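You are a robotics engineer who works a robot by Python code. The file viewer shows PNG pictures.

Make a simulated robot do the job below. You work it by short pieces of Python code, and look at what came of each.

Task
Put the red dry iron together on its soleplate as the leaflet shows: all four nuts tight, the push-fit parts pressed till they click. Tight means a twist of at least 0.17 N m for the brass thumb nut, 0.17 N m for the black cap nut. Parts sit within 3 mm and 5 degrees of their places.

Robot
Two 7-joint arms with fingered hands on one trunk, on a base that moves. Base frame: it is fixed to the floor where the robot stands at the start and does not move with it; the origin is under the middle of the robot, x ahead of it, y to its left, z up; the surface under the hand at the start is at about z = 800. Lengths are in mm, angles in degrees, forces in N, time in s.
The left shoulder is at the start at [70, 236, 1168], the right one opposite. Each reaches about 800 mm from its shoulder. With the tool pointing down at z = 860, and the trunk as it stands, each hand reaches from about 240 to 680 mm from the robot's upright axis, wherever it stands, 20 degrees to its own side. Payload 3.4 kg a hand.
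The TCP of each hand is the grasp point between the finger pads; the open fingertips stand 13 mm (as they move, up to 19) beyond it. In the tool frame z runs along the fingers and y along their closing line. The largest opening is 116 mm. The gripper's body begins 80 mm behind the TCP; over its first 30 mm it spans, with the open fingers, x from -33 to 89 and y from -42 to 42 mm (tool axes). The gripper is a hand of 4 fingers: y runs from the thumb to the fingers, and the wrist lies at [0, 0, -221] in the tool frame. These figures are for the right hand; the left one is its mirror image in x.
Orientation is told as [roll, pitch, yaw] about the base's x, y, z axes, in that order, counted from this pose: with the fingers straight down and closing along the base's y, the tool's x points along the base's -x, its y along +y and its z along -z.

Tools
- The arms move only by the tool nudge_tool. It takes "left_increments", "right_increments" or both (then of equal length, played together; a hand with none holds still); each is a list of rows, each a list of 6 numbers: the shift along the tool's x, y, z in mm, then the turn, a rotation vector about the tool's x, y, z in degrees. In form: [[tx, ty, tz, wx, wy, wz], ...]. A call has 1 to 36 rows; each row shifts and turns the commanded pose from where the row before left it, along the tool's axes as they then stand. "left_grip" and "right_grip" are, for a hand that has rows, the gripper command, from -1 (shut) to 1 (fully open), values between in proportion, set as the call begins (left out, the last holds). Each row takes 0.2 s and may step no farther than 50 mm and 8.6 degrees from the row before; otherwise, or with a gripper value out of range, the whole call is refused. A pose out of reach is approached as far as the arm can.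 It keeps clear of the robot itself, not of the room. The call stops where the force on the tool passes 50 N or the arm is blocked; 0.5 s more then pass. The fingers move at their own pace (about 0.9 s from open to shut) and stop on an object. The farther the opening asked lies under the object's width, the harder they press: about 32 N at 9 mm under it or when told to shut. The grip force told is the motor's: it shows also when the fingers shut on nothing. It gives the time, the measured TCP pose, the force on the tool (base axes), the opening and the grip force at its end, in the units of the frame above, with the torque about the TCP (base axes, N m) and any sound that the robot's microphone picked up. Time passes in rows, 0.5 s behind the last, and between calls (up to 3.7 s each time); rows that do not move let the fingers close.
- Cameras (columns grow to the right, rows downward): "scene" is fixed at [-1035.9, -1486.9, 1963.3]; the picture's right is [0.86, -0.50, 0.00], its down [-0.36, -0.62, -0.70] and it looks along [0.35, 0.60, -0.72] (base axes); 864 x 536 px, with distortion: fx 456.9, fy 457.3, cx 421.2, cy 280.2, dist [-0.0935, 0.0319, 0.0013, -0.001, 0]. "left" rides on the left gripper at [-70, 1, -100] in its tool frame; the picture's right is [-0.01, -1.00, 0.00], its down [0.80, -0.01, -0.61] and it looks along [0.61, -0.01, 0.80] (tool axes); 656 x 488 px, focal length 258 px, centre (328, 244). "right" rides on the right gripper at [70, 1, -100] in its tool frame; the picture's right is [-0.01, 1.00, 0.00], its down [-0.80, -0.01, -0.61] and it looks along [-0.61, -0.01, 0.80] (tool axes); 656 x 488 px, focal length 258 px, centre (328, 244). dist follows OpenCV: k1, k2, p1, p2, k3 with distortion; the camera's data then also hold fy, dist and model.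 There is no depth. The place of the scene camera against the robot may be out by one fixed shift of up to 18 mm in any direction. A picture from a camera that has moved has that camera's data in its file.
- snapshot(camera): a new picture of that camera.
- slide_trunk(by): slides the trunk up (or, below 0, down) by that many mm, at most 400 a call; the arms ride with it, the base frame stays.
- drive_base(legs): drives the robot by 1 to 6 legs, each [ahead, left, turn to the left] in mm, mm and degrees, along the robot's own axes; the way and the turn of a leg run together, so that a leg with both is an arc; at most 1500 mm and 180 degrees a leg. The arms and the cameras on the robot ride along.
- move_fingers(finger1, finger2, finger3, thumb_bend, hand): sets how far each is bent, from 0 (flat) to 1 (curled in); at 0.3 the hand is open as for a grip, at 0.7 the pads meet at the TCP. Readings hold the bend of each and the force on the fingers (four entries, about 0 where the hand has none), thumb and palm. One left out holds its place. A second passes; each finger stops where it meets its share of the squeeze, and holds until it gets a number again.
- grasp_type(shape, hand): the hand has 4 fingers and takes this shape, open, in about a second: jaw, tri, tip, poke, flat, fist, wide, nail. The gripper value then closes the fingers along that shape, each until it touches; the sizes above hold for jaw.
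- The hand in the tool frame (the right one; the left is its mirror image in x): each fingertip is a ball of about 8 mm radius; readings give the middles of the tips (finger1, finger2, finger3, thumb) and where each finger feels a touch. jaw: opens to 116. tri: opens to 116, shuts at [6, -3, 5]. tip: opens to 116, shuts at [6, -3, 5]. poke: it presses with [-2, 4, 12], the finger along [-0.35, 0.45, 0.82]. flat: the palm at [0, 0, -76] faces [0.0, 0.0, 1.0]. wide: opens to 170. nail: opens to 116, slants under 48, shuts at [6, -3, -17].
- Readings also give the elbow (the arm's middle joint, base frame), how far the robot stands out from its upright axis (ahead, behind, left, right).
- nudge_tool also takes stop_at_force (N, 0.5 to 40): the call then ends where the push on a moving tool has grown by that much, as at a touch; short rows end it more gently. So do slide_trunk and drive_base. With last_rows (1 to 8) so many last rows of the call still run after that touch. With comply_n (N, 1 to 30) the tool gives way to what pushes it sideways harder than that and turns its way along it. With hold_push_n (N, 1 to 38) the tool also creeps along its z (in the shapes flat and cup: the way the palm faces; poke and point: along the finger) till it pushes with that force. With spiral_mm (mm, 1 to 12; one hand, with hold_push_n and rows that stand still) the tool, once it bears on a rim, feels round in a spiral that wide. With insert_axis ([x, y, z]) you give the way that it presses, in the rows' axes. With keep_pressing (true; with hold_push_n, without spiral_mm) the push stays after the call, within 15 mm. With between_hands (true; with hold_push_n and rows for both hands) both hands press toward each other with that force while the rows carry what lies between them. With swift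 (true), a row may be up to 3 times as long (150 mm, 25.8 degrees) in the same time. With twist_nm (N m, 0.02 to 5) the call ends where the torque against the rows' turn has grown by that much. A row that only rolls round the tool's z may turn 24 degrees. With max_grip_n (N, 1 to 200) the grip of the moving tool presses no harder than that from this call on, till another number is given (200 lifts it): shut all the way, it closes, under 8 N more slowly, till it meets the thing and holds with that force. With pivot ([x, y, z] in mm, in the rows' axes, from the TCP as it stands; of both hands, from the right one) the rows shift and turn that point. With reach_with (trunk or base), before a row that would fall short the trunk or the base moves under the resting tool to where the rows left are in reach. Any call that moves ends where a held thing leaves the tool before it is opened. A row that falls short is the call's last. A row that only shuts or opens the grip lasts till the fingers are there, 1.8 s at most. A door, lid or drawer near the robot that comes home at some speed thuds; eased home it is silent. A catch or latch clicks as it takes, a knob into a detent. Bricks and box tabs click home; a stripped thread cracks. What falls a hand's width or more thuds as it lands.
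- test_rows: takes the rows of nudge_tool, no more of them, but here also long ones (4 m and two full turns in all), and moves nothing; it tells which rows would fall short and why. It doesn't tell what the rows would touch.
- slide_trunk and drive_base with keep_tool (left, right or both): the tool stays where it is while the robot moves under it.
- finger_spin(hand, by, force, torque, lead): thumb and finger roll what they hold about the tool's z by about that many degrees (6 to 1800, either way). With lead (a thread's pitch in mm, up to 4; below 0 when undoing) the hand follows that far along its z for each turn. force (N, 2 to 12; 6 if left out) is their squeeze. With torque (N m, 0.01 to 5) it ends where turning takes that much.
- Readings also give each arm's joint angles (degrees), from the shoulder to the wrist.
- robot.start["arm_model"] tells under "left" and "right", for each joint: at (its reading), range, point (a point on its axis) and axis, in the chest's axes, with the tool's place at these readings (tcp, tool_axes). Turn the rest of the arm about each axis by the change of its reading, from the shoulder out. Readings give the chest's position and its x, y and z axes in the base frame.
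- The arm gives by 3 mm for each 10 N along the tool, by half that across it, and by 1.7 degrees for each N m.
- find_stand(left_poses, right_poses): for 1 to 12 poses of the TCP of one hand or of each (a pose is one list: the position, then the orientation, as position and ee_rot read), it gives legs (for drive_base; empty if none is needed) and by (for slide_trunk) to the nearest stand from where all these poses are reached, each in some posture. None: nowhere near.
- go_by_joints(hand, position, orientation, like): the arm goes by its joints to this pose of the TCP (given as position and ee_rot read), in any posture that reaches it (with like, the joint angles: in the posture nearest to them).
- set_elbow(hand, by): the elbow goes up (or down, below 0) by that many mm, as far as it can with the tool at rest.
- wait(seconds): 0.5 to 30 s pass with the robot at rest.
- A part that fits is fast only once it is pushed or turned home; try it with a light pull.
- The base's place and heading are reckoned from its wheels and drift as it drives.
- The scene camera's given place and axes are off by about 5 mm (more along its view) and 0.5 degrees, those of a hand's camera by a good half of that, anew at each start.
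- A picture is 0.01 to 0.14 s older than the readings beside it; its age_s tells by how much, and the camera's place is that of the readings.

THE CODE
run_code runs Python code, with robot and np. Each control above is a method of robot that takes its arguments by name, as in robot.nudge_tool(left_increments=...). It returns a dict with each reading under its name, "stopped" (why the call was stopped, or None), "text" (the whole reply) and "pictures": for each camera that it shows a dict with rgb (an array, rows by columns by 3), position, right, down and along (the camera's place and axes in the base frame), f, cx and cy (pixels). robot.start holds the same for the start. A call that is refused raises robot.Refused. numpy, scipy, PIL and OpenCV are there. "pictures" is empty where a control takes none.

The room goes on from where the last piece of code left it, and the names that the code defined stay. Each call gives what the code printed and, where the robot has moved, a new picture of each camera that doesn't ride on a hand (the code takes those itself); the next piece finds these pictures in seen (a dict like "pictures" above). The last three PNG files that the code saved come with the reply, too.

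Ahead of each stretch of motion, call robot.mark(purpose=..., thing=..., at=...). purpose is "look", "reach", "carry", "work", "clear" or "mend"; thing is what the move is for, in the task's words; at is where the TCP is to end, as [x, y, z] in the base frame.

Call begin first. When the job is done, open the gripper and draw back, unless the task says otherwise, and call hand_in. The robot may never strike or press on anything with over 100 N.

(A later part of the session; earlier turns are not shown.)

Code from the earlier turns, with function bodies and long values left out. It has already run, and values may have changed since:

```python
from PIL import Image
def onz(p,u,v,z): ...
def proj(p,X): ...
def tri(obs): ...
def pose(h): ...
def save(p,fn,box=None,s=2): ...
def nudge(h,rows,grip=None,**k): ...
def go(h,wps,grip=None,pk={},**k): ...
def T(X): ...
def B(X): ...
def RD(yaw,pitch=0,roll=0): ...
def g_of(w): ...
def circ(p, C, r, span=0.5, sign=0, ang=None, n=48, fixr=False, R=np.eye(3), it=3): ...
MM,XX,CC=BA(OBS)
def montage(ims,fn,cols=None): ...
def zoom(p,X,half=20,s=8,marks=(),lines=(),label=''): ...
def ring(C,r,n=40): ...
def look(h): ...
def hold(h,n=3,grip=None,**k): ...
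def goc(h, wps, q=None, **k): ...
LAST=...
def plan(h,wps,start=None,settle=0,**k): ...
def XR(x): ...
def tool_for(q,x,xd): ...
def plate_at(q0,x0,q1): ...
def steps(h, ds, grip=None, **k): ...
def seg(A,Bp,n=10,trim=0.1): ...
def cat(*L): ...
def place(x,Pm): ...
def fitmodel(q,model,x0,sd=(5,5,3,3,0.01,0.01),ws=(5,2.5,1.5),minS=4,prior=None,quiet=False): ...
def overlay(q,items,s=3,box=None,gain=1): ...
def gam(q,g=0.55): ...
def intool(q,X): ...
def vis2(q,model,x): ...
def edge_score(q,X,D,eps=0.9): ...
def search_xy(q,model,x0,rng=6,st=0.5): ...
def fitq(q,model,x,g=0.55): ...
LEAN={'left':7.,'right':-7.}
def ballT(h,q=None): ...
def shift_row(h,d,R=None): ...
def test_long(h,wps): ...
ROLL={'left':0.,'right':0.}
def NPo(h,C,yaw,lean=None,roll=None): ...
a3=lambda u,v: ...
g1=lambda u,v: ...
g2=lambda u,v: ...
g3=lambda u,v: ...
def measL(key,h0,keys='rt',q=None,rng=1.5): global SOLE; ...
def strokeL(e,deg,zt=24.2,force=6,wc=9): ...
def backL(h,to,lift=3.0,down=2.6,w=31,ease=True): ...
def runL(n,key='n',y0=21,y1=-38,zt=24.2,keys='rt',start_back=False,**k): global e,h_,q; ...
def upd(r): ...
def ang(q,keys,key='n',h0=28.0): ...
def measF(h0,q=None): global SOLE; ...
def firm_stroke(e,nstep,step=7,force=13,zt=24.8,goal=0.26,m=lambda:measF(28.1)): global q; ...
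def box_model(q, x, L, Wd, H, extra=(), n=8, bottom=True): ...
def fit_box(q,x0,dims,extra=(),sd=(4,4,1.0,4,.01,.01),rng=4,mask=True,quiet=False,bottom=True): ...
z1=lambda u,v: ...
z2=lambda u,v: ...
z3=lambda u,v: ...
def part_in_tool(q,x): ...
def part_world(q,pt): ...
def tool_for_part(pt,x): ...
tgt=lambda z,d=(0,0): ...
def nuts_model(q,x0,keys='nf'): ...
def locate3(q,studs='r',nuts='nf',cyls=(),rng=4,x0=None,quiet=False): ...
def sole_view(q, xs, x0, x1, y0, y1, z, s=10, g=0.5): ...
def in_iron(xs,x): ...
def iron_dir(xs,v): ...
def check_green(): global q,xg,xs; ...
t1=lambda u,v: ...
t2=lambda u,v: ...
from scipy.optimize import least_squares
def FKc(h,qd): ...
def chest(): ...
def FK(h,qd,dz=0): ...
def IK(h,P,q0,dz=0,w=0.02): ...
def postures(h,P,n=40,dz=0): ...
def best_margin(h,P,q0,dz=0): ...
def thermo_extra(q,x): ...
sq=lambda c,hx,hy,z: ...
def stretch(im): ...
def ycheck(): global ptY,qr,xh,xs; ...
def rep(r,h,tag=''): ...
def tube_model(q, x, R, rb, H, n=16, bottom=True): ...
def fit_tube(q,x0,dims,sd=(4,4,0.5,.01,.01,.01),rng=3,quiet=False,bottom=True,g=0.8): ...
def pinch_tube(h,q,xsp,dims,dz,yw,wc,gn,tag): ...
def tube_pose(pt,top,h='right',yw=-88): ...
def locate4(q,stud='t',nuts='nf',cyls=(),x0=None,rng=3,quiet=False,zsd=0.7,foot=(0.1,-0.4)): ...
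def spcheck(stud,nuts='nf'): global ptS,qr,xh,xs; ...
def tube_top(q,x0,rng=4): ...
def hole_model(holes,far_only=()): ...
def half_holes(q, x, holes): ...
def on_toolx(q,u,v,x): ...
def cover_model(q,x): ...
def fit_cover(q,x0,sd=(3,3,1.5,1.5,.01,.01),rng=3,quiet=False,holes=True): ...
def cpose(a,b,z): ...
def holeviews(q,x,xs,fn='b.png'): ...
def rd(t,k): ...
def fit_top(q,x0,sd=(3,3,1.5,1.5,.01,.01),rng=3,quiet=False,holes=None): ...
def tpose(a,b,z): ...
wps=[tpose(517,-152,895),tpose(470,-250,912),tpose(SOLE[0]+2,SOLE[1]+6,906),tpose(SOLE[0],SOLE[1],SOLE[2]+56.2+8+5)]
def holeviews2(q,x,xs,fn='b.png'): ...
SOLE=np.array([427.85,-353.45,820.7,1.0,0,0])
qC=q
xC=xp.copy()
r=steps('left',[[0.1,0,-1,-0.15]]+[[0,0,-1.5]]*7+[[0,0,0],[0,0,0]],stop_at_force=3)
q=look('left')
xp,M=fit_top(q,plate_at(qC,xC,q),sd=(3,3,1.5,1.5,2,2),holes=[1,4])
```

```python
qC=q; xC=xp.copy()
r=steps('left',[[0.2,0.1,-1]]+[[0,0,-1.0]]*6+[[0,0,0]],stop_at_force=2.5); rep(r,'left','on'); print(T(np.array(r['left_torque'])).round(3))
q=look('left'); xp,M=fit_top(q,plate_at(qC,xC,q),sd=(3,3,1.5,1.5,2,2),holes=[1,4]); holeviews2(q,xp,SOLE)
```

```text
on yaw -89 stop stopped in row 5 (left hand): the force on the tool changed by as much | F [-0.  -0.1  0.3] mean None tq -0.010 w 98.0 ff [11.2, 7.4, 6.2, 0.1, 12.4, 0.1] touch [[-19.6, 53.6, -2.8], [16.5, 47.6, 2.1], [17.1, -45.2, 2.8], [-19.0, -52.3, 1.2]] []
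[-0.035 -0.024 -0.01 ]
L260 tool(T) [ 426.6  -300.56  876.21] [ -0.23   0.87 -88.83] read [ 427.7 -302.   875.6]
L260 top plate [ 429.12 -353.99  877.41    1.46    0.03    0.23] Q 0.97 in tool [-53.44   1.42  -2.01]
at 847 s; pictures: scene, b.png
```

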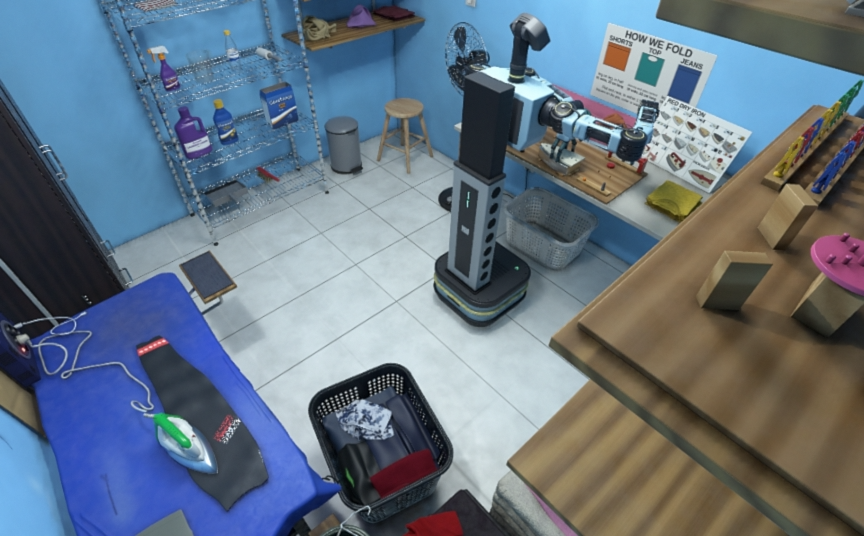

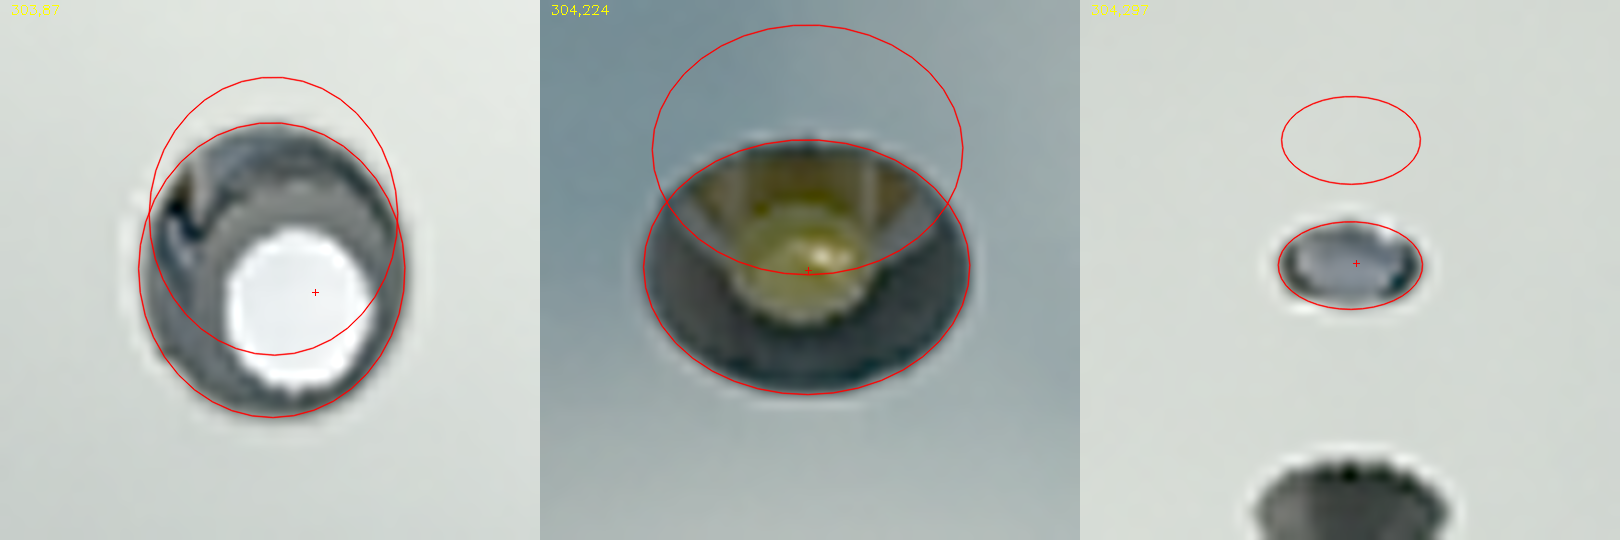

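```python
robot.mark(purpose='work',thing='top plate',at=(pose('left')[0]+[0,0,-5]).tolist())
qC=q; xC=xp.copy()
r=steps('left',[[-0.2,0.7,0.5]])
r=nudge('left',[[0]*6]*6,hold_push_n=4,spiral_mm=1.2); rep(r,'left','spiral'); print(T(np.array(r['left_torque'])).round(3),r['stopped'])
q=look('left'); xp,M=fit_top(q,plate_at(qC,xC,q),sd=(3,3,2.5,1.5,2,2),holes=[1,4]); holeviews2(q,xp,SOLE)
```

```text
|| the left tool went since the first touch: [0.5, 1.1, 1.1]
spiral yaw -89 stop  | F [-1.4 -1.3 -1.6] mean [-0.11  0.18  1.01] tq -0.032 w 97.4 ff [10.8, 5.9, 5.8, 0.0, 12.5, 0.0] touch [[-18.7, 53.7, -1.5], [17.1, 48.2, 1.7], [16.6, -45.7, 3.0], [-18.6, -52.6, 1.1]] []
[ 0.09  -0.005 -0.06 ] None
L261 tool(T) [ 427.64 -299.61  871.99] [ -0.2    0.85 -89.01] read [ 426.8 -299.1  872.2]
L261 top plate [ 429.92 -353.63  872.45    1.25    0.75    0.21] Q 0.98 in tool [-54.04   1.33  -1.26]
at 865 s; pictures: scene, b.png
```

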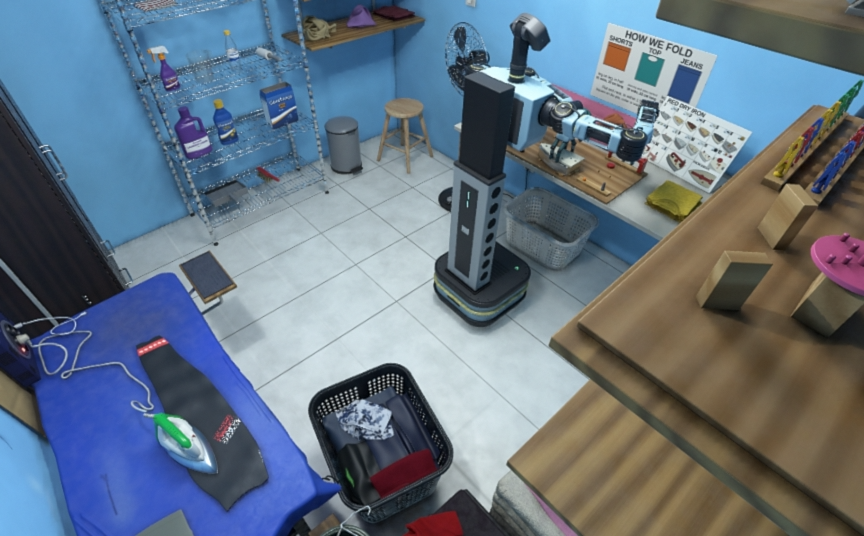

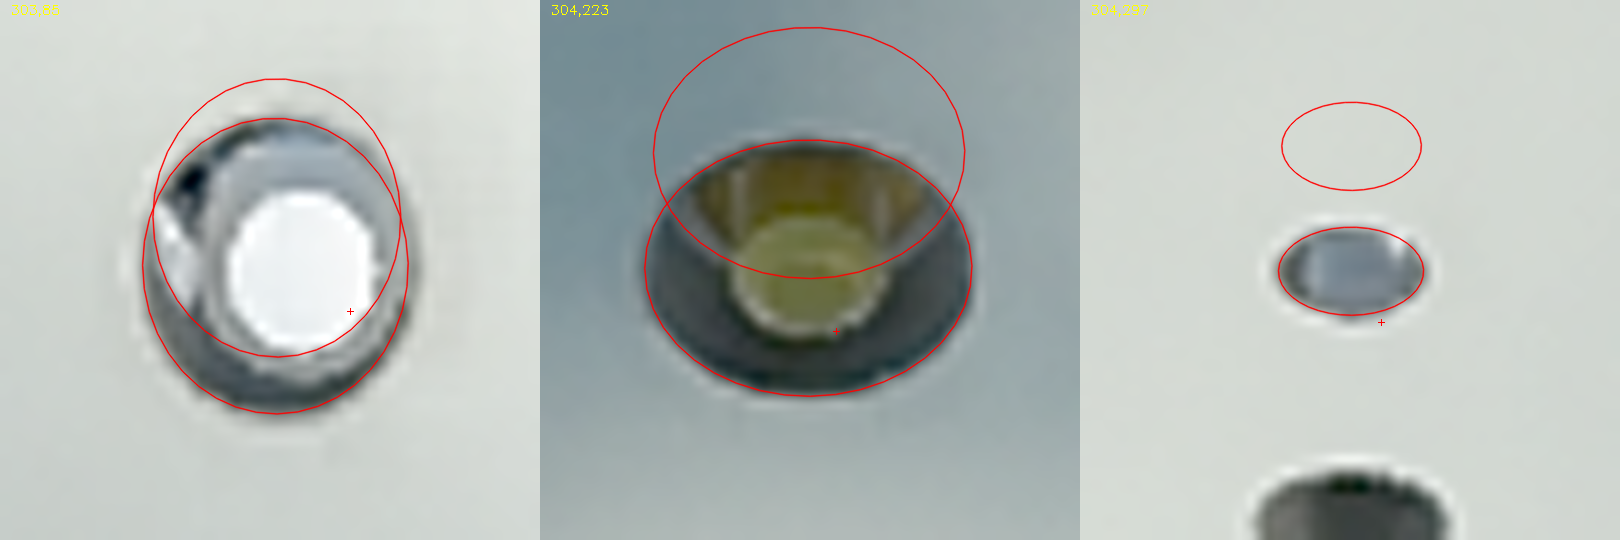

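```python
robot.mark(purpose='clear',thing='top plate',at=(pose('left')[0]+[0,0,45]).tolist())
r=hold('left',2,1.0); rep(r,'left','open')
r=steps('left',[[0,0,4],[0,0,10],[0,0,14],[0,0,12],[0,0,5],[0,0,0]]); rep(r,'left','up')
q=look('left'); xp,M=fit_top(q,np.r_[429,-354,869,1.1,0,0],sd=(3,3,2.5,1.5,1.5,1.5),holes=[1,4,5]); qTop=q
Image.fromarray(overlay(q,[place(xp,M[0])],s=2)).save('l.png')
montage([zoom(gam(q,0.7),place(xp,c),26,10) for c in ([0,0,0],[0,60,0],[0,125,0])],'b.png')
```

```text
open yaw -89 stop  | F [0.2 0.1 0.2] mean [-0.22 -0.35 -0.69] tq -0.034 w 115.7 ff [0.1, 0.1, 0.0, 0.0, 0.0, 0.1] touch None []
up yaw -90 stop  | F [-0.5  0.3  0.7] mean None tq 0.009 w 115.7 ff [0.0, 0.1, 0.0, 0.1, 0.0, 0.1] touch None []
L262 tool(T) [ 425.05 -298.16  917.43] [ -0.36   0.71 -89.35] read [ 427.2 -300.2  918.8]
L262 top plate [ 427.4  -352.52  867.62    1.35   -0.14   -0.2 ] Q 0.95 in tool [-55.     2.03  49.12]
at 868 s; pictures: scene, l.png, b.png
```

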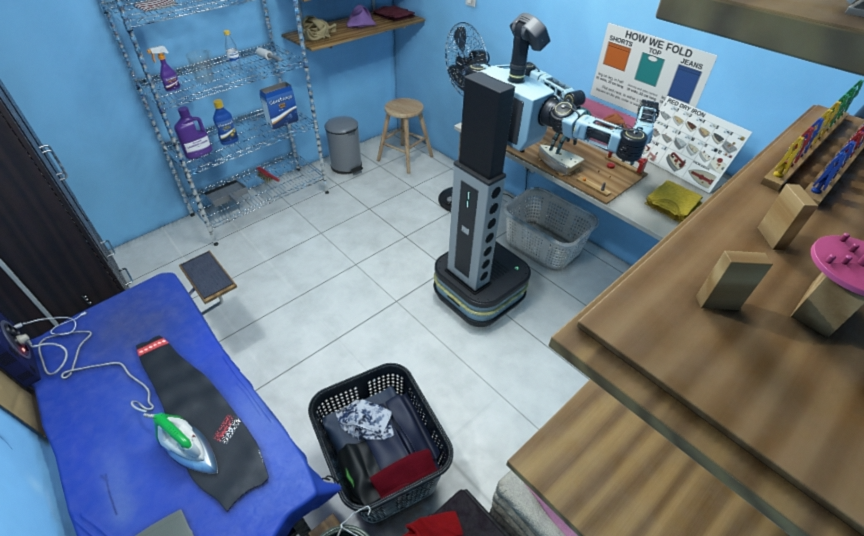

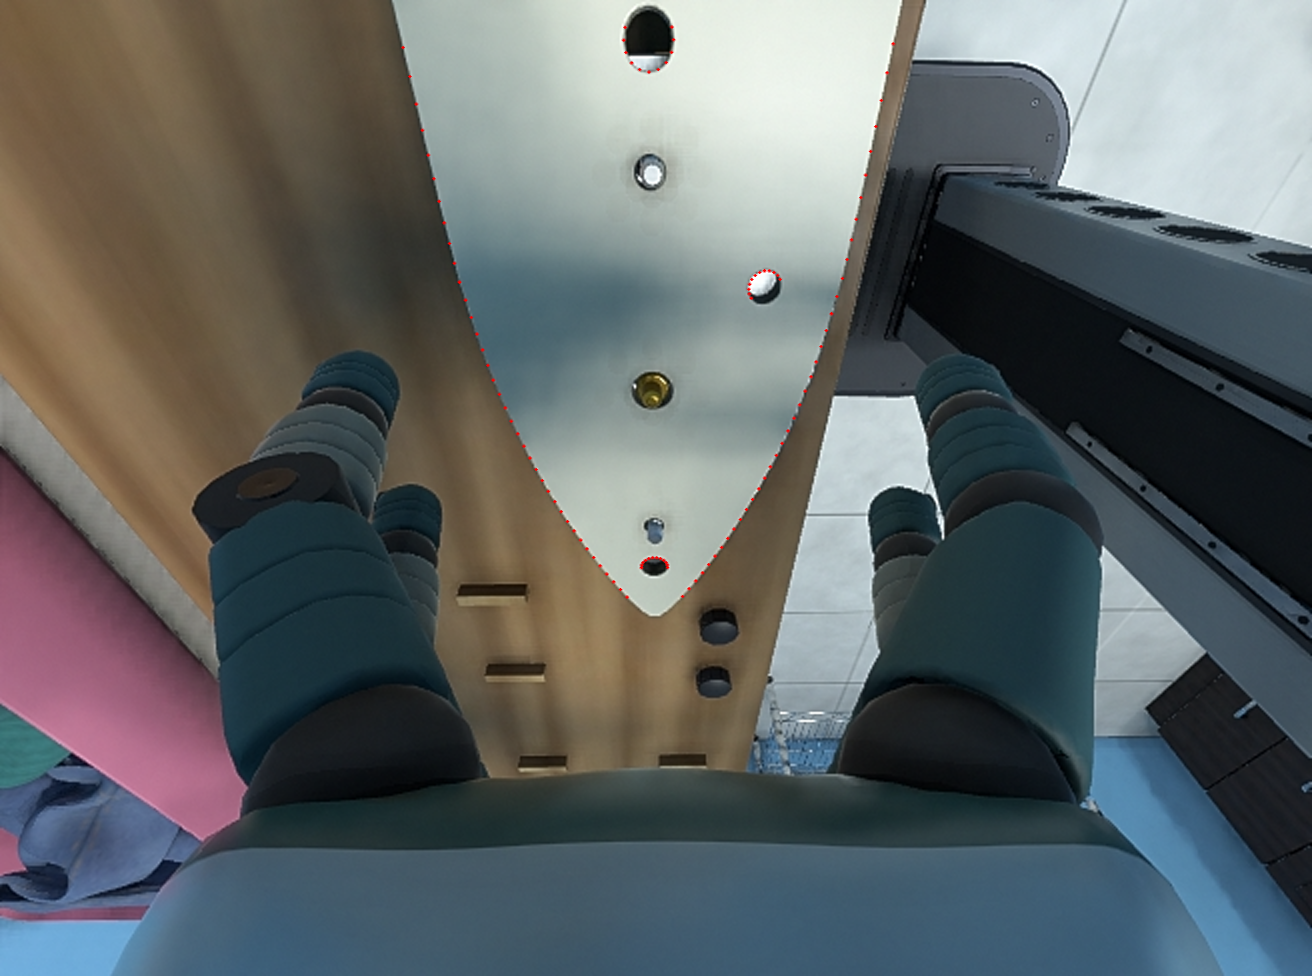

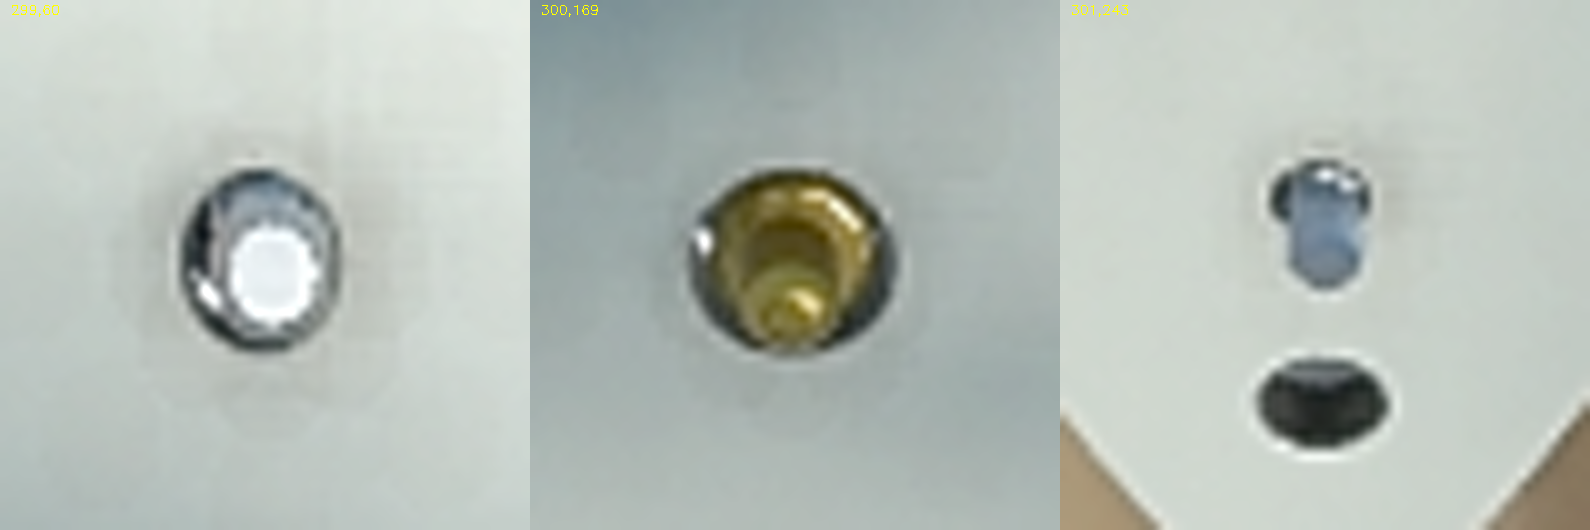

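```python
ims=[zoom(gam(CC['L198'],0.45),B([383,-50,820]),34,8),zoom(gam(CC['L198'],0.45),B([385,-112,820]),34,8),zoom(gam(CC['L254'],0.45),B([385,-112,820]),45,6),zoom(gam(CC['L250'],0.45),B([383,-50,820]),34,8),zoom(gam(CC['L262'],0.45),B([384,-90,820]),34,8),zoom(gam(CC['R231'],0.45),B([385,-112,820]),34,8)]
montage(ims,'a.png',cols=3)
```

```text
at 868 s; pictures: a.png
```

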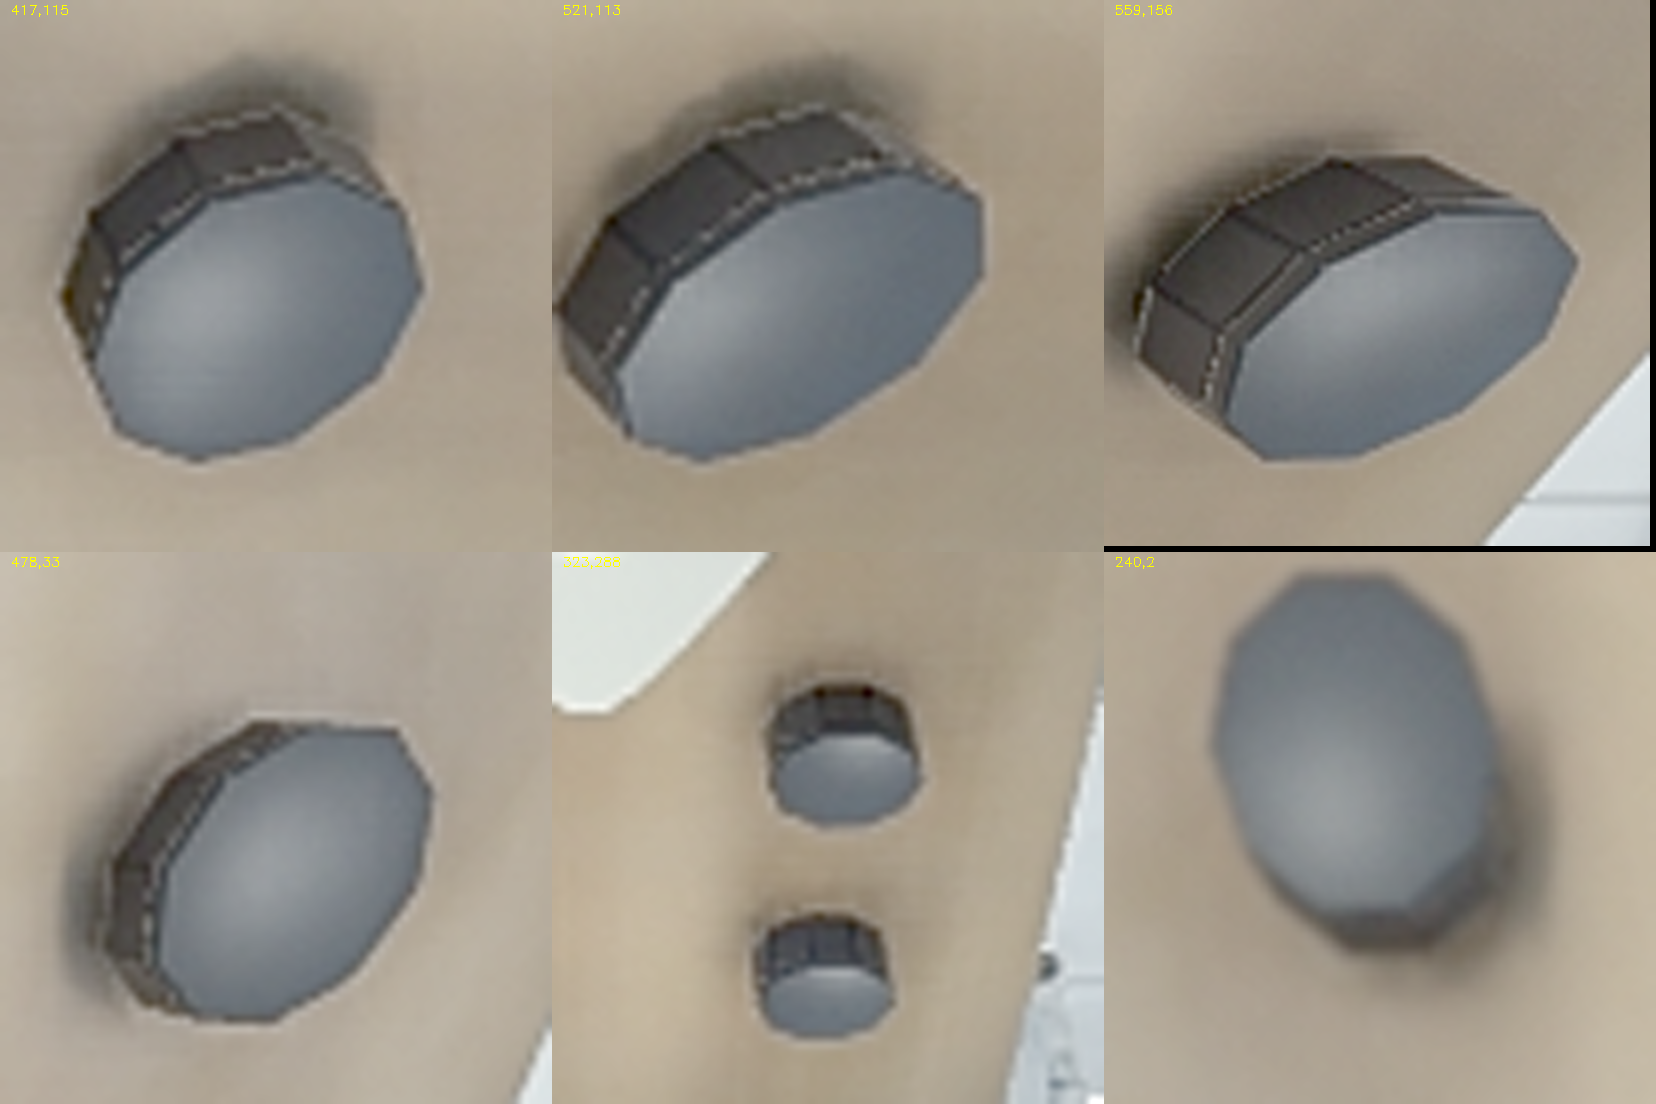

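```python
def ngon_model(q,x,R,H,n=10,m=4,bottom=True,Rb=None):
    Rb=Rb or R
    p,Q_=XR(np.array(x,float)); cam=Q_.T@(q['position']-p); th=np.radians(np.arange(n+1)*360/n); U=np.c_[np.cos(th),np.sin(th),0*th]; V=U*R; Vb=U*Rb-[0,0,H]; L=[]
    seen=[np.dot(U[i]+U[i+1],cam-Vb[i])>0.25*np.linalg.norm(cam) for i in range(n)]
    for i in range(n):
        L.append(seg(V[i],V[i+1],m,0.15))
        if bottom and seen[i]: L.append(seg(Vb[i],Vb[i+1],m,0.15))
    return cat(*L)
def fit_ngon(q,x0,dims,sd=(3,3,0.5,10,.01,.01),rng=3,yaws=None,quiet=False,bottom=True,g=0.5):
    x0=np.array(x0,float); G=gam(q,g); best=None
    for yw in (np.arange(0,36,6.) if yaws is None else yaws):
        x=x0.copy(); x[3]=yw; M=vis2(q,ngon_model(q,x,*dims[:2],bottom=bottom,Rb=dims[2]),x)
        if len(M[0])<8: continue
        x=search_xy(G,M,x,rng,0.5); x=fitmodel(G,M,x,sd=sd,ws=(2,1.5,1.2),prior=np.r_[x[:2],x0[2],yw,x0[4:]],minS=1.5,quiet=True)
        sc=edge_score(G,place(x,M[0]),M[1]@XR(x)[1].T,0.7).mean()
        if best is None or sc>best[0]: best=(sc,x,M)
    sc,x,M=best
    if not quiet: print(q['name'],'nut',x.round(2),'score %.1f Q %.2f'%(sc,fitq(q,M,x)))
    return x,M
ims=[]
for n,c in (('L198',[383,-50]),('L250',[383,-50]),('L198',[385,-112]),('L254',[385,-112]),('L252',[385,-112]),('L262',[385,-112])):
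    k=CC[n]; x,M=fit_ngon(k,c+[825,0,0,0],(12.6,12,12.8),sd=(3,3,1.5,10,.01,.01),rng=4)
    u,v=proj(k,B(x[:3])).astype(int); ims.append(overlay(gam(k,0.5),[place(x,M[0])],s=7,box=(u-42,v-36,u+42,v+36)))
montage(ims,'a.png',cols=3)
```

```text
L198 nut [380.18 -48.39 821.89  31.66  -0.    -0.  ] score 6.3 Q 0.68
L250 nut [380.22 -46.25 820.05  29.8   -0.     0.  ] score 6.8 Q 0.59
L198 nut [ 382.55 -109.92  822.38   26.26    0.     -0.  ] score 5.9 Q 0.61
L254 nut [ 385.65 -108.67  824.43    1.01    0.      0.  ] score 5.6 Q 0.59
L252 nut [ 383.04 -108.76  822.37    4.8    -0.      0.  ] score 6.4 Q 0.68
L262 nut [ 382.9  -107.87  823.59    7.39   -0.      0.  ] score 6.9 Q 0.62
at 868 s; pictures: a.png
```

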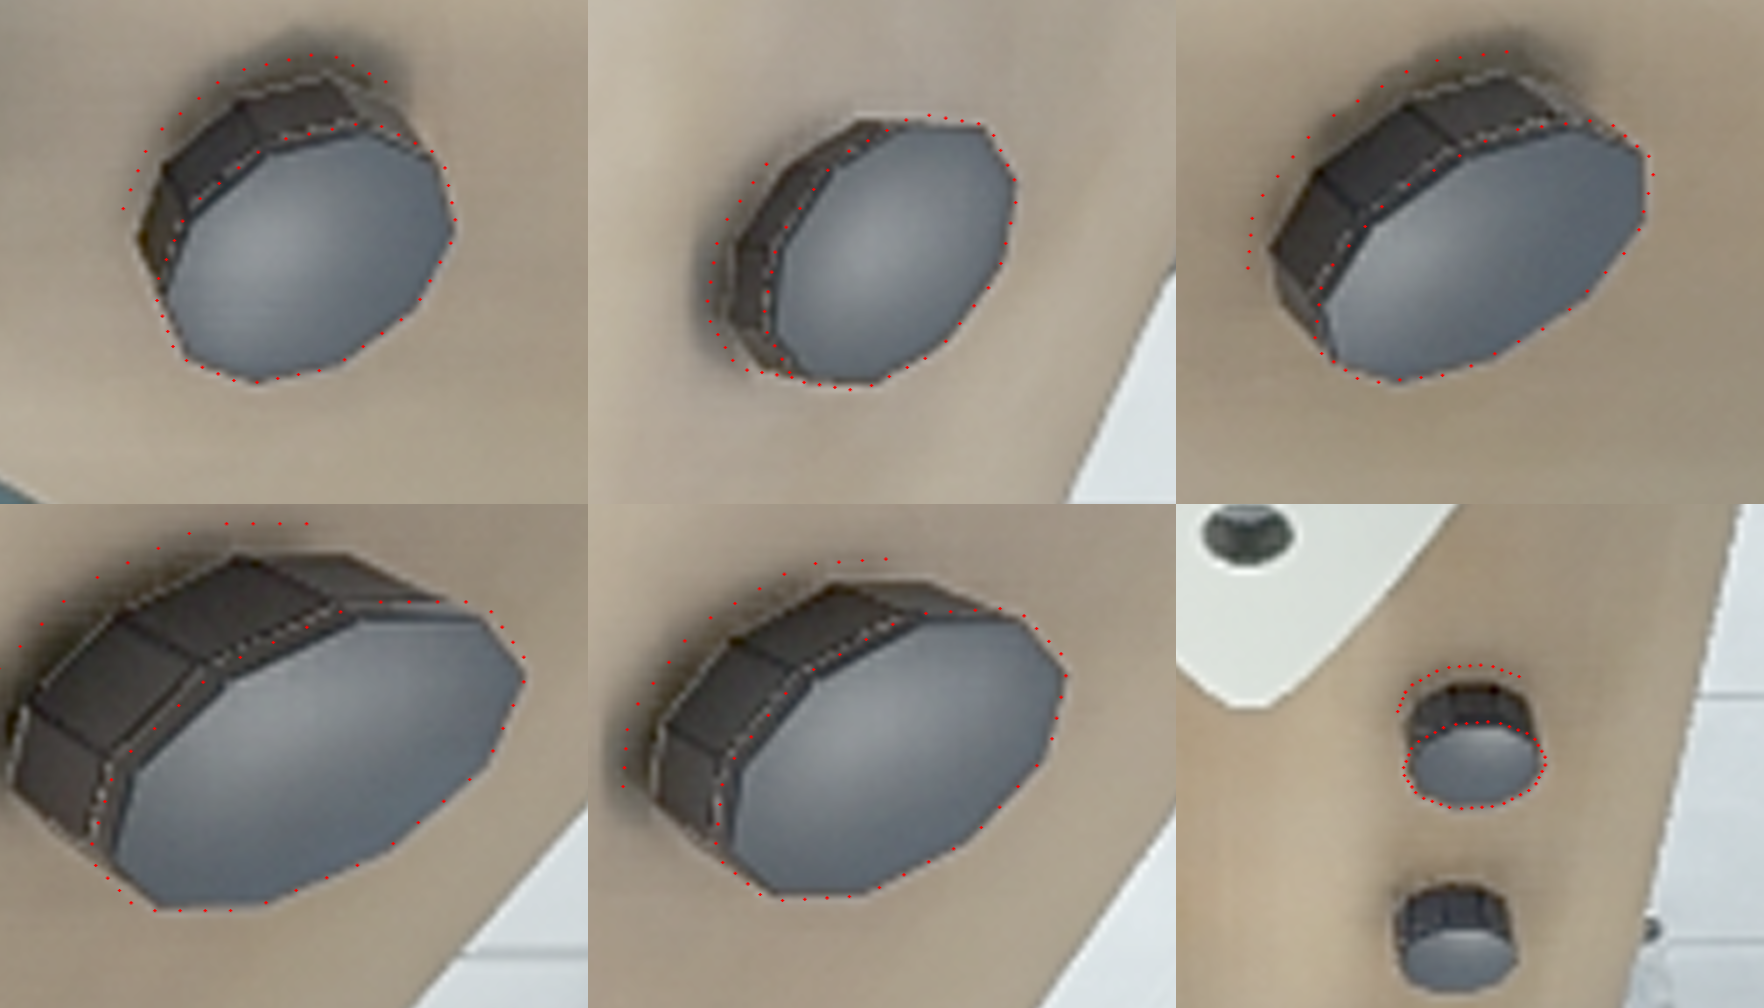

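```python
def pts(o,off,s,P): return np.array([[o[0]+(u-off[0]+.5)/s-.5,o[1]+(v-off[1]+.5)/s-.5] for u,v in P])
A_t=pts((559,156),(1104,0),6,[(1322,268),(1436,214),(1540,212),(1578,262),(1543,338),(1462,412),(1360,457),(1268,461),(1226,418),(1241,345)])
A_b=pts((559,156),(1104,0),6,[(1138,350),(1153,287),(1230,210),(1338,158),(1422,157)])
B_t=pts((521,113),(552,0),8,[(668,287),(778,205),(908,170),(981,200),(984,272),(918,366),(812,434),(703,462),(632,435),(621,374)])
B_b=pts((521,113),(552,0),8,[(560,312),(607,222),(712,143),(830,103)])
def resid(p):
    a,b,zt,zb,R,Rb,yw=p; out=[]
    th=np.radians(yw+np.arange(10)*36); U=np.c_[np.cos(th),np.sin(th),0*th]
    for k,Pt,Pb in ((CC['L254'],A_t,A_b),(CC['L198'],B_t,B_b)):
        for V,P in ((U*R+[a,b,zt],Pt),(U*Rb+[a,b,zb],Pb)):
            uv=proj(k,B(V)); d=P[:,None]-uv[None]; i=np.linalg.norm(d,axis=2).argmin(1); out.append(d[np.arange(len(P)),i].ravel())
    return np.concatenate(out)
for yw in (0,12,24):
    s=least_squares(resid,[385,-110,825,814,11.5,12,yw]); print(s.x.round(2),np.abs(s.fun).max().round(2))
for k,Pt,Pb in ((CC['L254'],A_t,A_b),(CC['L198'],B_t,B_b)):
    for z in (824,825,826):
        X=np.array([T(onz(k,u,v,z)) for u,v in Pt]); c=X.mean(0); print(k['name'],z,c.round(2),np.linalg.norm(X-c,axis=1).mean().round(2))
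```

```text
[ 383.99 -108.14  824.19  814.57   11.76   11.74    2.91] 1.72
[ 383.99 -108.14  824.19  814.57   11.76   11.74    2.91] 1.72
[ 384.44 -110.31  825.16  811.92   11.72    9.89   19.86] 6.16
L254 824 [ 384.09 -108.    824.  ] 11.85
L254 825 [ 385.35 -108.57  825.  ] 11.74
L254 826 [ 386.61 -109.14  826.  ] 11.63
L198 824 [ 383.07 -109.01  824.  ] 11.83
L198 825 [ 383.64 -108.05  825.  ] 11.75
L198 826 [ 384.21 -107.1   826.  ] 11.67
at 868 s; pictures: none, as the robot has not moved
```

```python
LEAN['left']=6; ROLL['left']=0; ND=(11.75,10.0,11.75)
# stud tips in the plate's frame
k=qTop; xpl=xp.copy()
for nm,c in (('r',[-0.6,-0.3,8.2]),('t',[-0.6,118,8.2])):
    C,rr,e=circ(gam(k,0.8),place(xpl,c),2.0,0.4,0); print(nm,in_iron(xpl,T(C)).round(2),round(rr,2),round(e,2))
Cn=np.array([384.0,-108.5,821.7])
robot.mark(purpose='reach',thing='black cap nut',at=NPo('left',Cn,3)[0].tolist())
wps=[NPo('left',[410,-220,915],-60,3),NPo('left',[386,-115,890],-5),NPo('left',Cn+[0,0,22],3)]
test_long('left',wps+[NPo('left',Cn,3)])
r=go('left',wps,grip=g_of(32),pk=dict(vmax=32,blend=18,settle=2),max_grip_n=6); rep(r,'left'); print(r['left_joint angles'])
q=look('left'); xn,M=fit_ngon(q,[384,-108.5,824.4,3,0,0],ND,yaws=[0,3,6]); print('ball',ballT('left',q).round(2))
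u,v=proj(q,B(xn[:3])).astype(int); Image.fromarray(overlay(gam(q,0.55),[place(xn,M[0])],s=7,box=(u-75,v-50,u+75,v+70))).save('a.png')
```

```text
r [-0.55 -0.56  8.2 ] 2.01 0.06
t [ -0.33 117.07   8.2 ] 2.68 0.08
every row is in reach
left fingertips at the last pose, as now bent (base frame): [[381.0, 23.0, 821.0], [344.0, 14.0, 824.0], [374.0, -114.0, 824.0], [411.0, -107.0, 821.0]]
 yaw 3 stop  | F [ 0.9 -1.   0. ] mean [ 0.24 -0.53 -0.78] tq 0.019 w 31.8 ff [0.1, 0.0, 0.0, 0.1, 0.0, 0.0] touch None []
[73.4, 36.5, -98.4, 134.1, -106.5, 85.2, 12.0]
L263 tool(T) [ 364.23 -108.08  850.12] [0.09 6.1  3.26] read [ 364.6 -107.9  850.9]
L263 nut [ 384.96 -108.1   825.85    4.8    -0.      0.  ] score 6.3 Q 0.88
ball [ 382.56 -107.03  843.13]
at 872 s; pictures: scene, a.png
```

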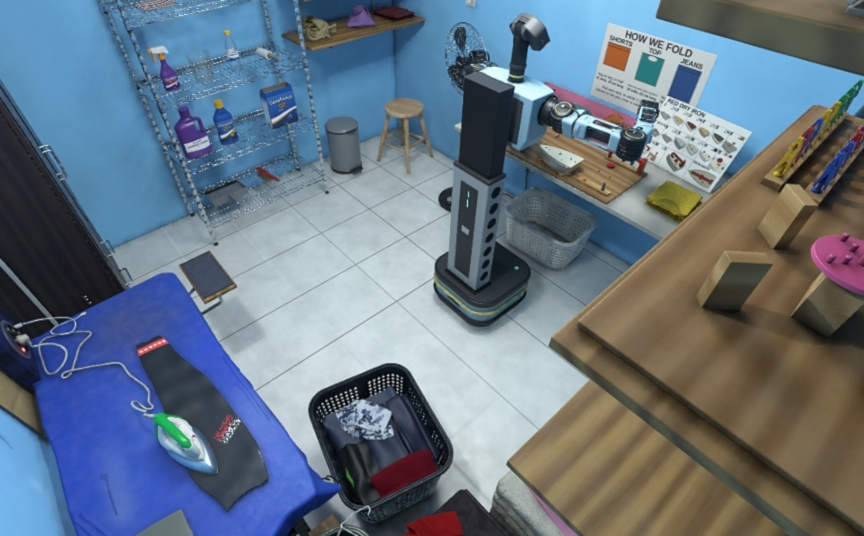

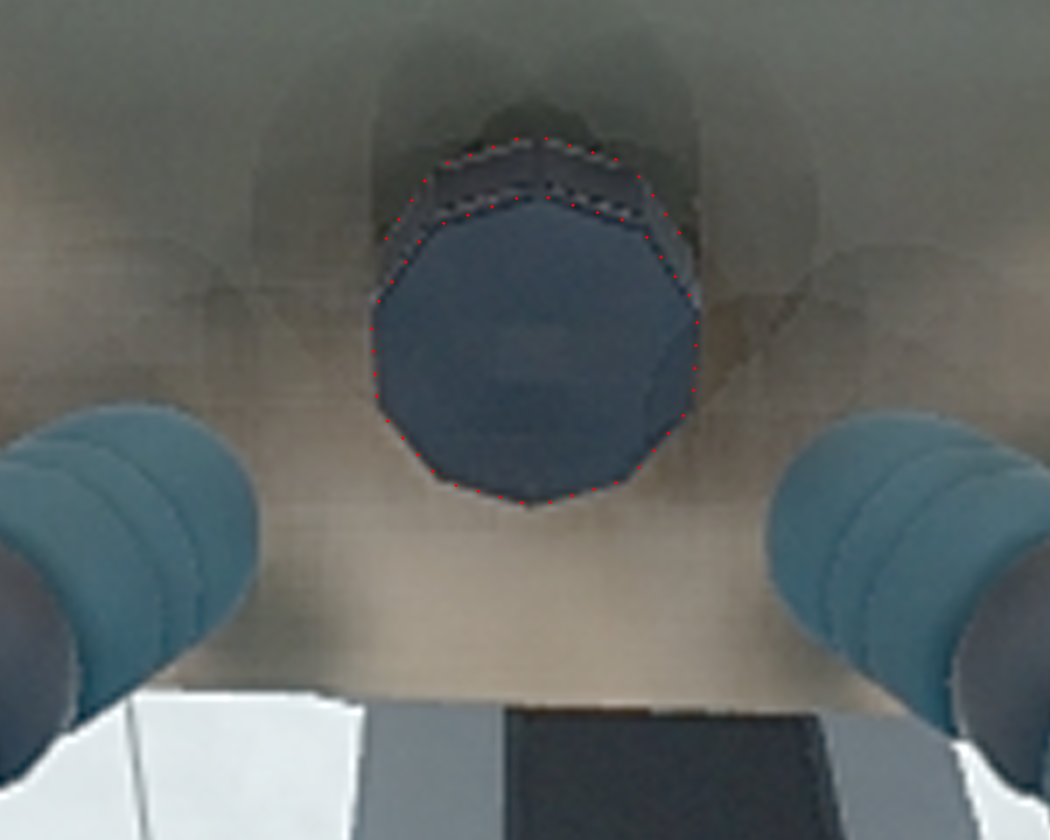

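```python
qN1=q; xN1=xn.copy()
Cn=np.array([384.6,-108.1,822.6])
r=goc('left',[NPo('left',Cn+[0,0,9],4.5),NPo('left',Cn,4.5)],q,pk=dict(vmax=8,blend=3,settle=2),stop_at_force=3); rep(r,'left')
q=look('left'); xn,M=fit_ngon(q,xn,ND,yaws=[4.8],sd=(3,3,1.5,10,.01,.01)); print('ball',ballT('left',q).round(2))
X,res=tri([(qN1,*proj(qN1,B(xN1[:3]))),(q,*proj(q,B(xn[:3]))),(CC['L254'],*proj(CC['L254'],B([385.35,-108.57,825])))]); print(T(X).round(2),res)
u,v=proj(q,B(xn[:3])).astype(int); Image.fromarray(overlay(gam(q,0.55),[place(xn,M[0])],s=7,box=(u-75,v-60,u+75,v+60))).save('a.png')
```

```text
yaw 5 stop  | F [-1.7 -0.  -0.8] mean [-0.03 -0.01  0.3 ] tq 0.038 w 31.8 ff [0.0, 0.0, 0.0, 0.0, 0.0, 0.0] touch None []
L264 tool(T) [ 366.16 -110.66  827.97] [-0.23  5.69  4.32] read [ 366.2 -110.8  829.4]
L264 nut [ 384.54 -109.01  825.49    3.03   -0.      0.  ] score 6.8 Q 0.80
ball [ 384.52 -109.3   821.11]
[ 384.32 -108.48  824.57] [array([0.6, 0. ]), array([-1.3, -0.8]), array([ 1.2, -0.3])]
at 873 s; pictures: scene, a.png
```

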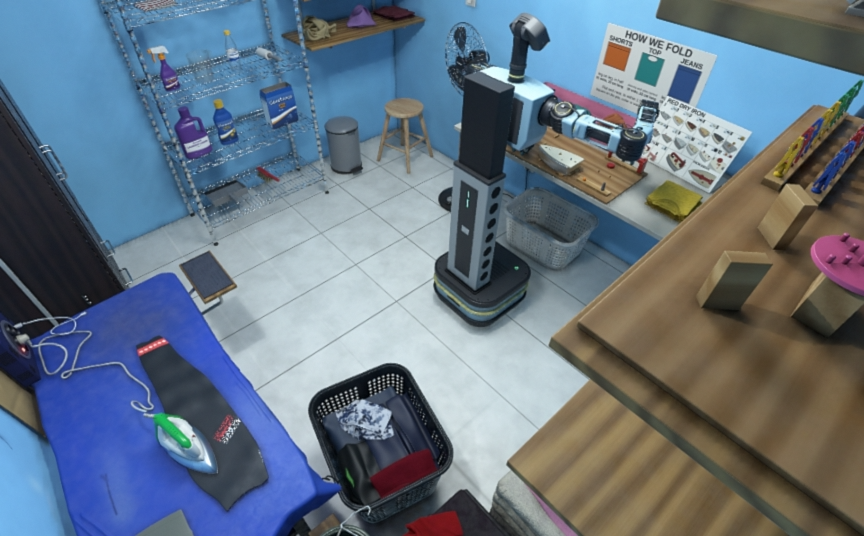

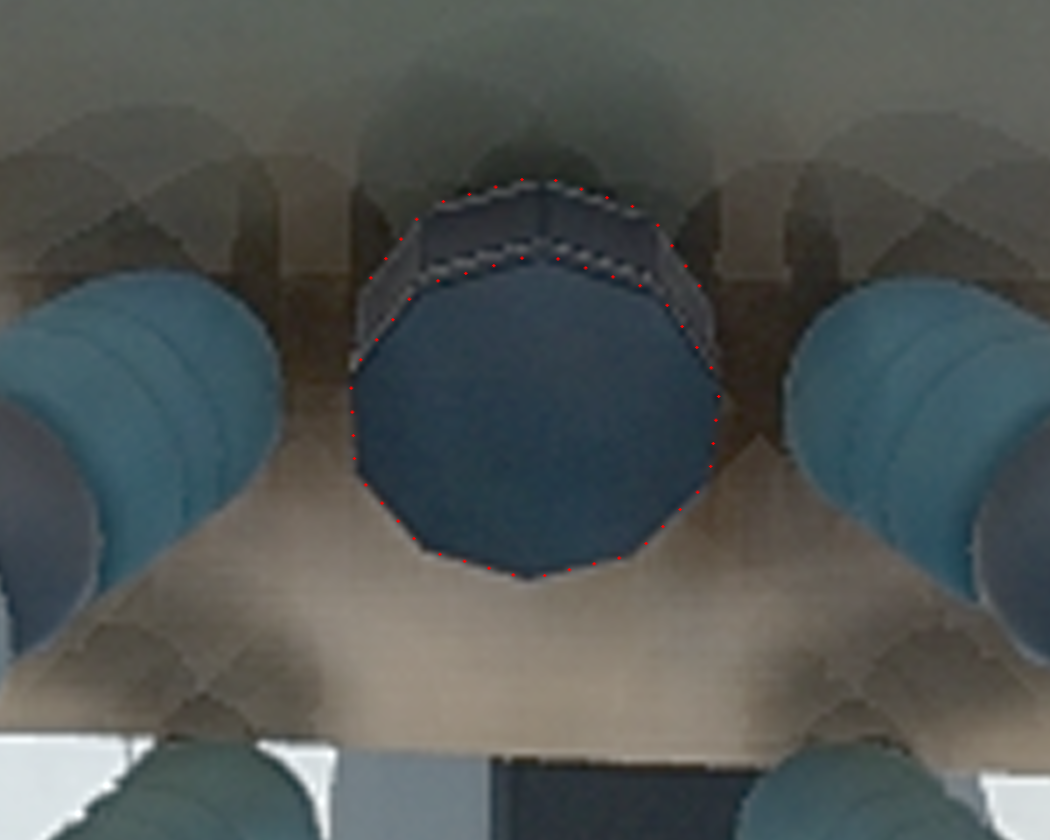

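```python
r=nudge('left',[shift_row('left',[-0.1,0.2,0.3])]+[[0]*6]*5,g_of(8),max_grip_n=6); rep(r,'left','pinch'); print(r['left_fingertips'])
q=look('left'); xn,M=fit_ngon(q,xn,ND,yaws=[xn[3]],sd=(3,3,0.7,10,1,1)); print('in tool',intool(q,B(xn[:3])).round(2))
ptN=part_in_tool(q,np.r_[xn[:4],0,0])
xpl=np.array([428.3,-353.3,868.3,1.25,0,0])
St=T(place(xpl,[-0.5,117.6,8.2])); print(St)
def nut_pose(top,yw,h='left'):
    R=RD(yw,LEAN[h],ROLL[h]); return (B(top)-R@ptN[0],R)
wps=[nut_pose([384.5,-109,850],4.5),nut_pose([388,-125,905],40),nut_pose([410,-200,920],110),nut_pose(St+[0,0,11+26],146)]
test_long('left',wps+[nut_pose(St+[0,0,5],146),nut_pose(St+[0,0,5],60),nut_pose(St+[0,0,5],-20),nut_pose(St+[0,0,5],-100),nut_pose(St+[0,0,5],-160)])
Sr=T(place(xpl,[-0.5,-0.5,8.2]))
for S in (St,Sr):
    qq=np.array(LAST['left_joint angles'])
    for yw in (0,80,146,80,0,-80,-160):
        qq,e=IK('left',nut_pose(S+[0,0,5],yw),qq); print(yw,qq.round(0),round(e,1))
```

```text
pinch yaw 4 stop  | F [-1.  -0.2  0.3] mean [-0.12  0.19 -0.03] tq 0.033 w 18.3 ff [5.2, 0.0, 0.1, 0.0, 5.5, 0.0] touch [[-17.6, 12.6, 2.9], None, None, [-18.7, -12.1, 3.9]] []
[[-19.5, 16.6, 4.0], [19.6, 7.5, 2.0], [19.0, -8.0, 1.6], [-18.9, -18.1, 4.4]]
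L265 tool(T) [ 368.   -110.57  829.62] [-0.31  5.73  4.34] read [ 368.2 -111.2  829.5]
L265 nut [ 385.33 -109.09  828.02    5.09    0.76   -1.35] score 7.2 Q 0.87
in tool [-17.47   0.17  -0.14]
[ 425.23468851 -235.73889306  876.5       ]
every row is in reach
left fingertips at the last pose, as now bent (base frame): [[465.0, -175.0, 876.0], [493.0, -147.0, 882.0], [485.0, -134.0, 882.0], [448.0, -144.0, 877.0]]
0 [ 76.   9. -91. 107. -98.  90.   8.] 0.0
80 [  67.    9.  -85.  109. -110.   92.   87.] 0.0
146 [  59.    8.  -78.  109. -123.  103.  149.] 0.0
80 [  64.    9.  -82.  109. -113.   95.   86.] 0.0
0 [  70.    9.  -86.  107. -103.   96.    7.] 0.0
-80 [  77.    7.  -92.  107. -101.   96.  -70.] 0.0
-160 [  84.    7.  -98.  109. -104.   87. -148.] 0.0
0 [ 75. -16. -90.  78. -99.  91.   4.] 0.0
80 [  68.  -15.  -85.   80. -113.   91.   83.] 0.0
146 [  61.  -17.  -80.   81. -127.   99.  146.] 0.0
80 [  65.  -16.  -83.   80. -116.   93.   82.] 0.0
0 [  70.  -17.  -86.   78. -105.   95.    3.] 0.0
-80 [  76.  -18.  -91.   77. -102.   96.  -75.] 0.0
-160 [  82.  -17.  -96.   79. -103.   88. -153.] 0.0
at 875 s; pictures: scene
```

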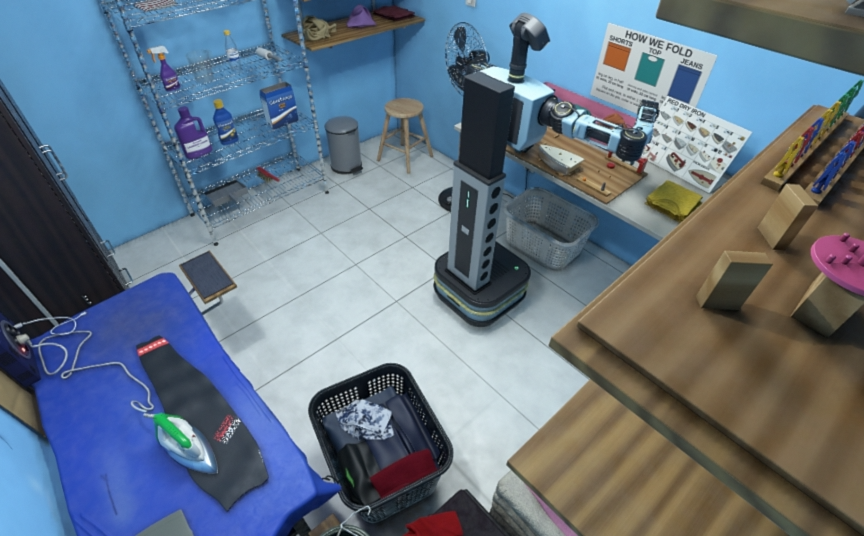

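```python
xn,M=fit_ngon(q,np.r_[xn[:2],ballT('left',q)[2]+3.8,xn[3],0,0],ND,yaws=[xn[3]],sd=(3,3,0.1,10,.01,.01)); print('in tool',intool(q,B(xn[:3])).round(2))
ptN=part_in_tool(q,np.r_[xn[:4],0,0])
robot.mark(purpose='carry',thing='black cap nut',at=nut_pose(St+[0,0,8],146)[0].tolist())
wps=[nut_pose([385,-109,845],4.5),nut_pose([388,-122,900],35),nut_pose([410,-200,920],110),nut_pose(St+[0,0,11+26],146)]
rows=plan('left',wps,start=q['tool'],vmax=26,blend=12,wmax=7.5,settle=2); print(len(rows))
r=nudge('left',rows); rep(r,'left','hover'); print(r['left_joint angles'])
q=look('left'); save(gam(q,0.8),'l.png',s=2)
xh,M=fit_ngon(q,part_world(q,ptN),ND,yaws=[part_world(q,ptN)[3]],sd=(3,3,0.1,10,1,1)); print('in tool',intool(q,B(xh[:3])).round(2))
xpl,Mp=fit_top(q,xpl,sd=(3,3,1.5,1.0,.01,.01),holes=[1,4,5]); print('nut in plate',in_iron(xpl,xh).round(2))
u,v=proj(q,B(xh[:3])).astype(int); Image.fromarray(overlay(gam(q,0.6),[place(xh,M[0]),place(xpl,Mp[0]),place(xpl,[-0.5,117.6,8.2])],s=6,box=(u-100,v-110,u+100,v+50))).save('a.png')
```

```text
L265 nut [ 384.79 -109.26  826.7     4.39    0.      0.  ] score 6.3 Q 0.52
in tool [-17.05   0.04   1.22]
24
hover yaw 146 stop  | F [0.7 0.8 0.5] mean [-0.2  -0.14 -0.38] tq 0.010 w 18.3 ff [5.1, 0.0, 0.0, 0.0, 5.4, 0.0] touch [[-18.0, 12.2, 2.8], None, None, [-18.5, -11.8, 2.6]] []
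[72.0, 9.0, -83.2, 111.9, -110.9, 97.6, 155.7]
L266 tool(T) [ 439.81 -241.79  916.01] [ -0.13   5.87 146.16] read [ 439.1 -245.5  915.1]
L266 nut [ 426.31 -232.6   913.07  147.5    -2.23    1.55] score 8.7 Q 0.92
in tool [-16.55  -0.12   1.25]
L266 top plate [ 430.05 -352.33  867.66    1.39    0.      0.  ] Q 0.83 in tool [48.22 97.37 53.33]
nut in plate [ -0.83 119.78  45.41]
at 880 s; pictures: scene, l.png, a.png
```

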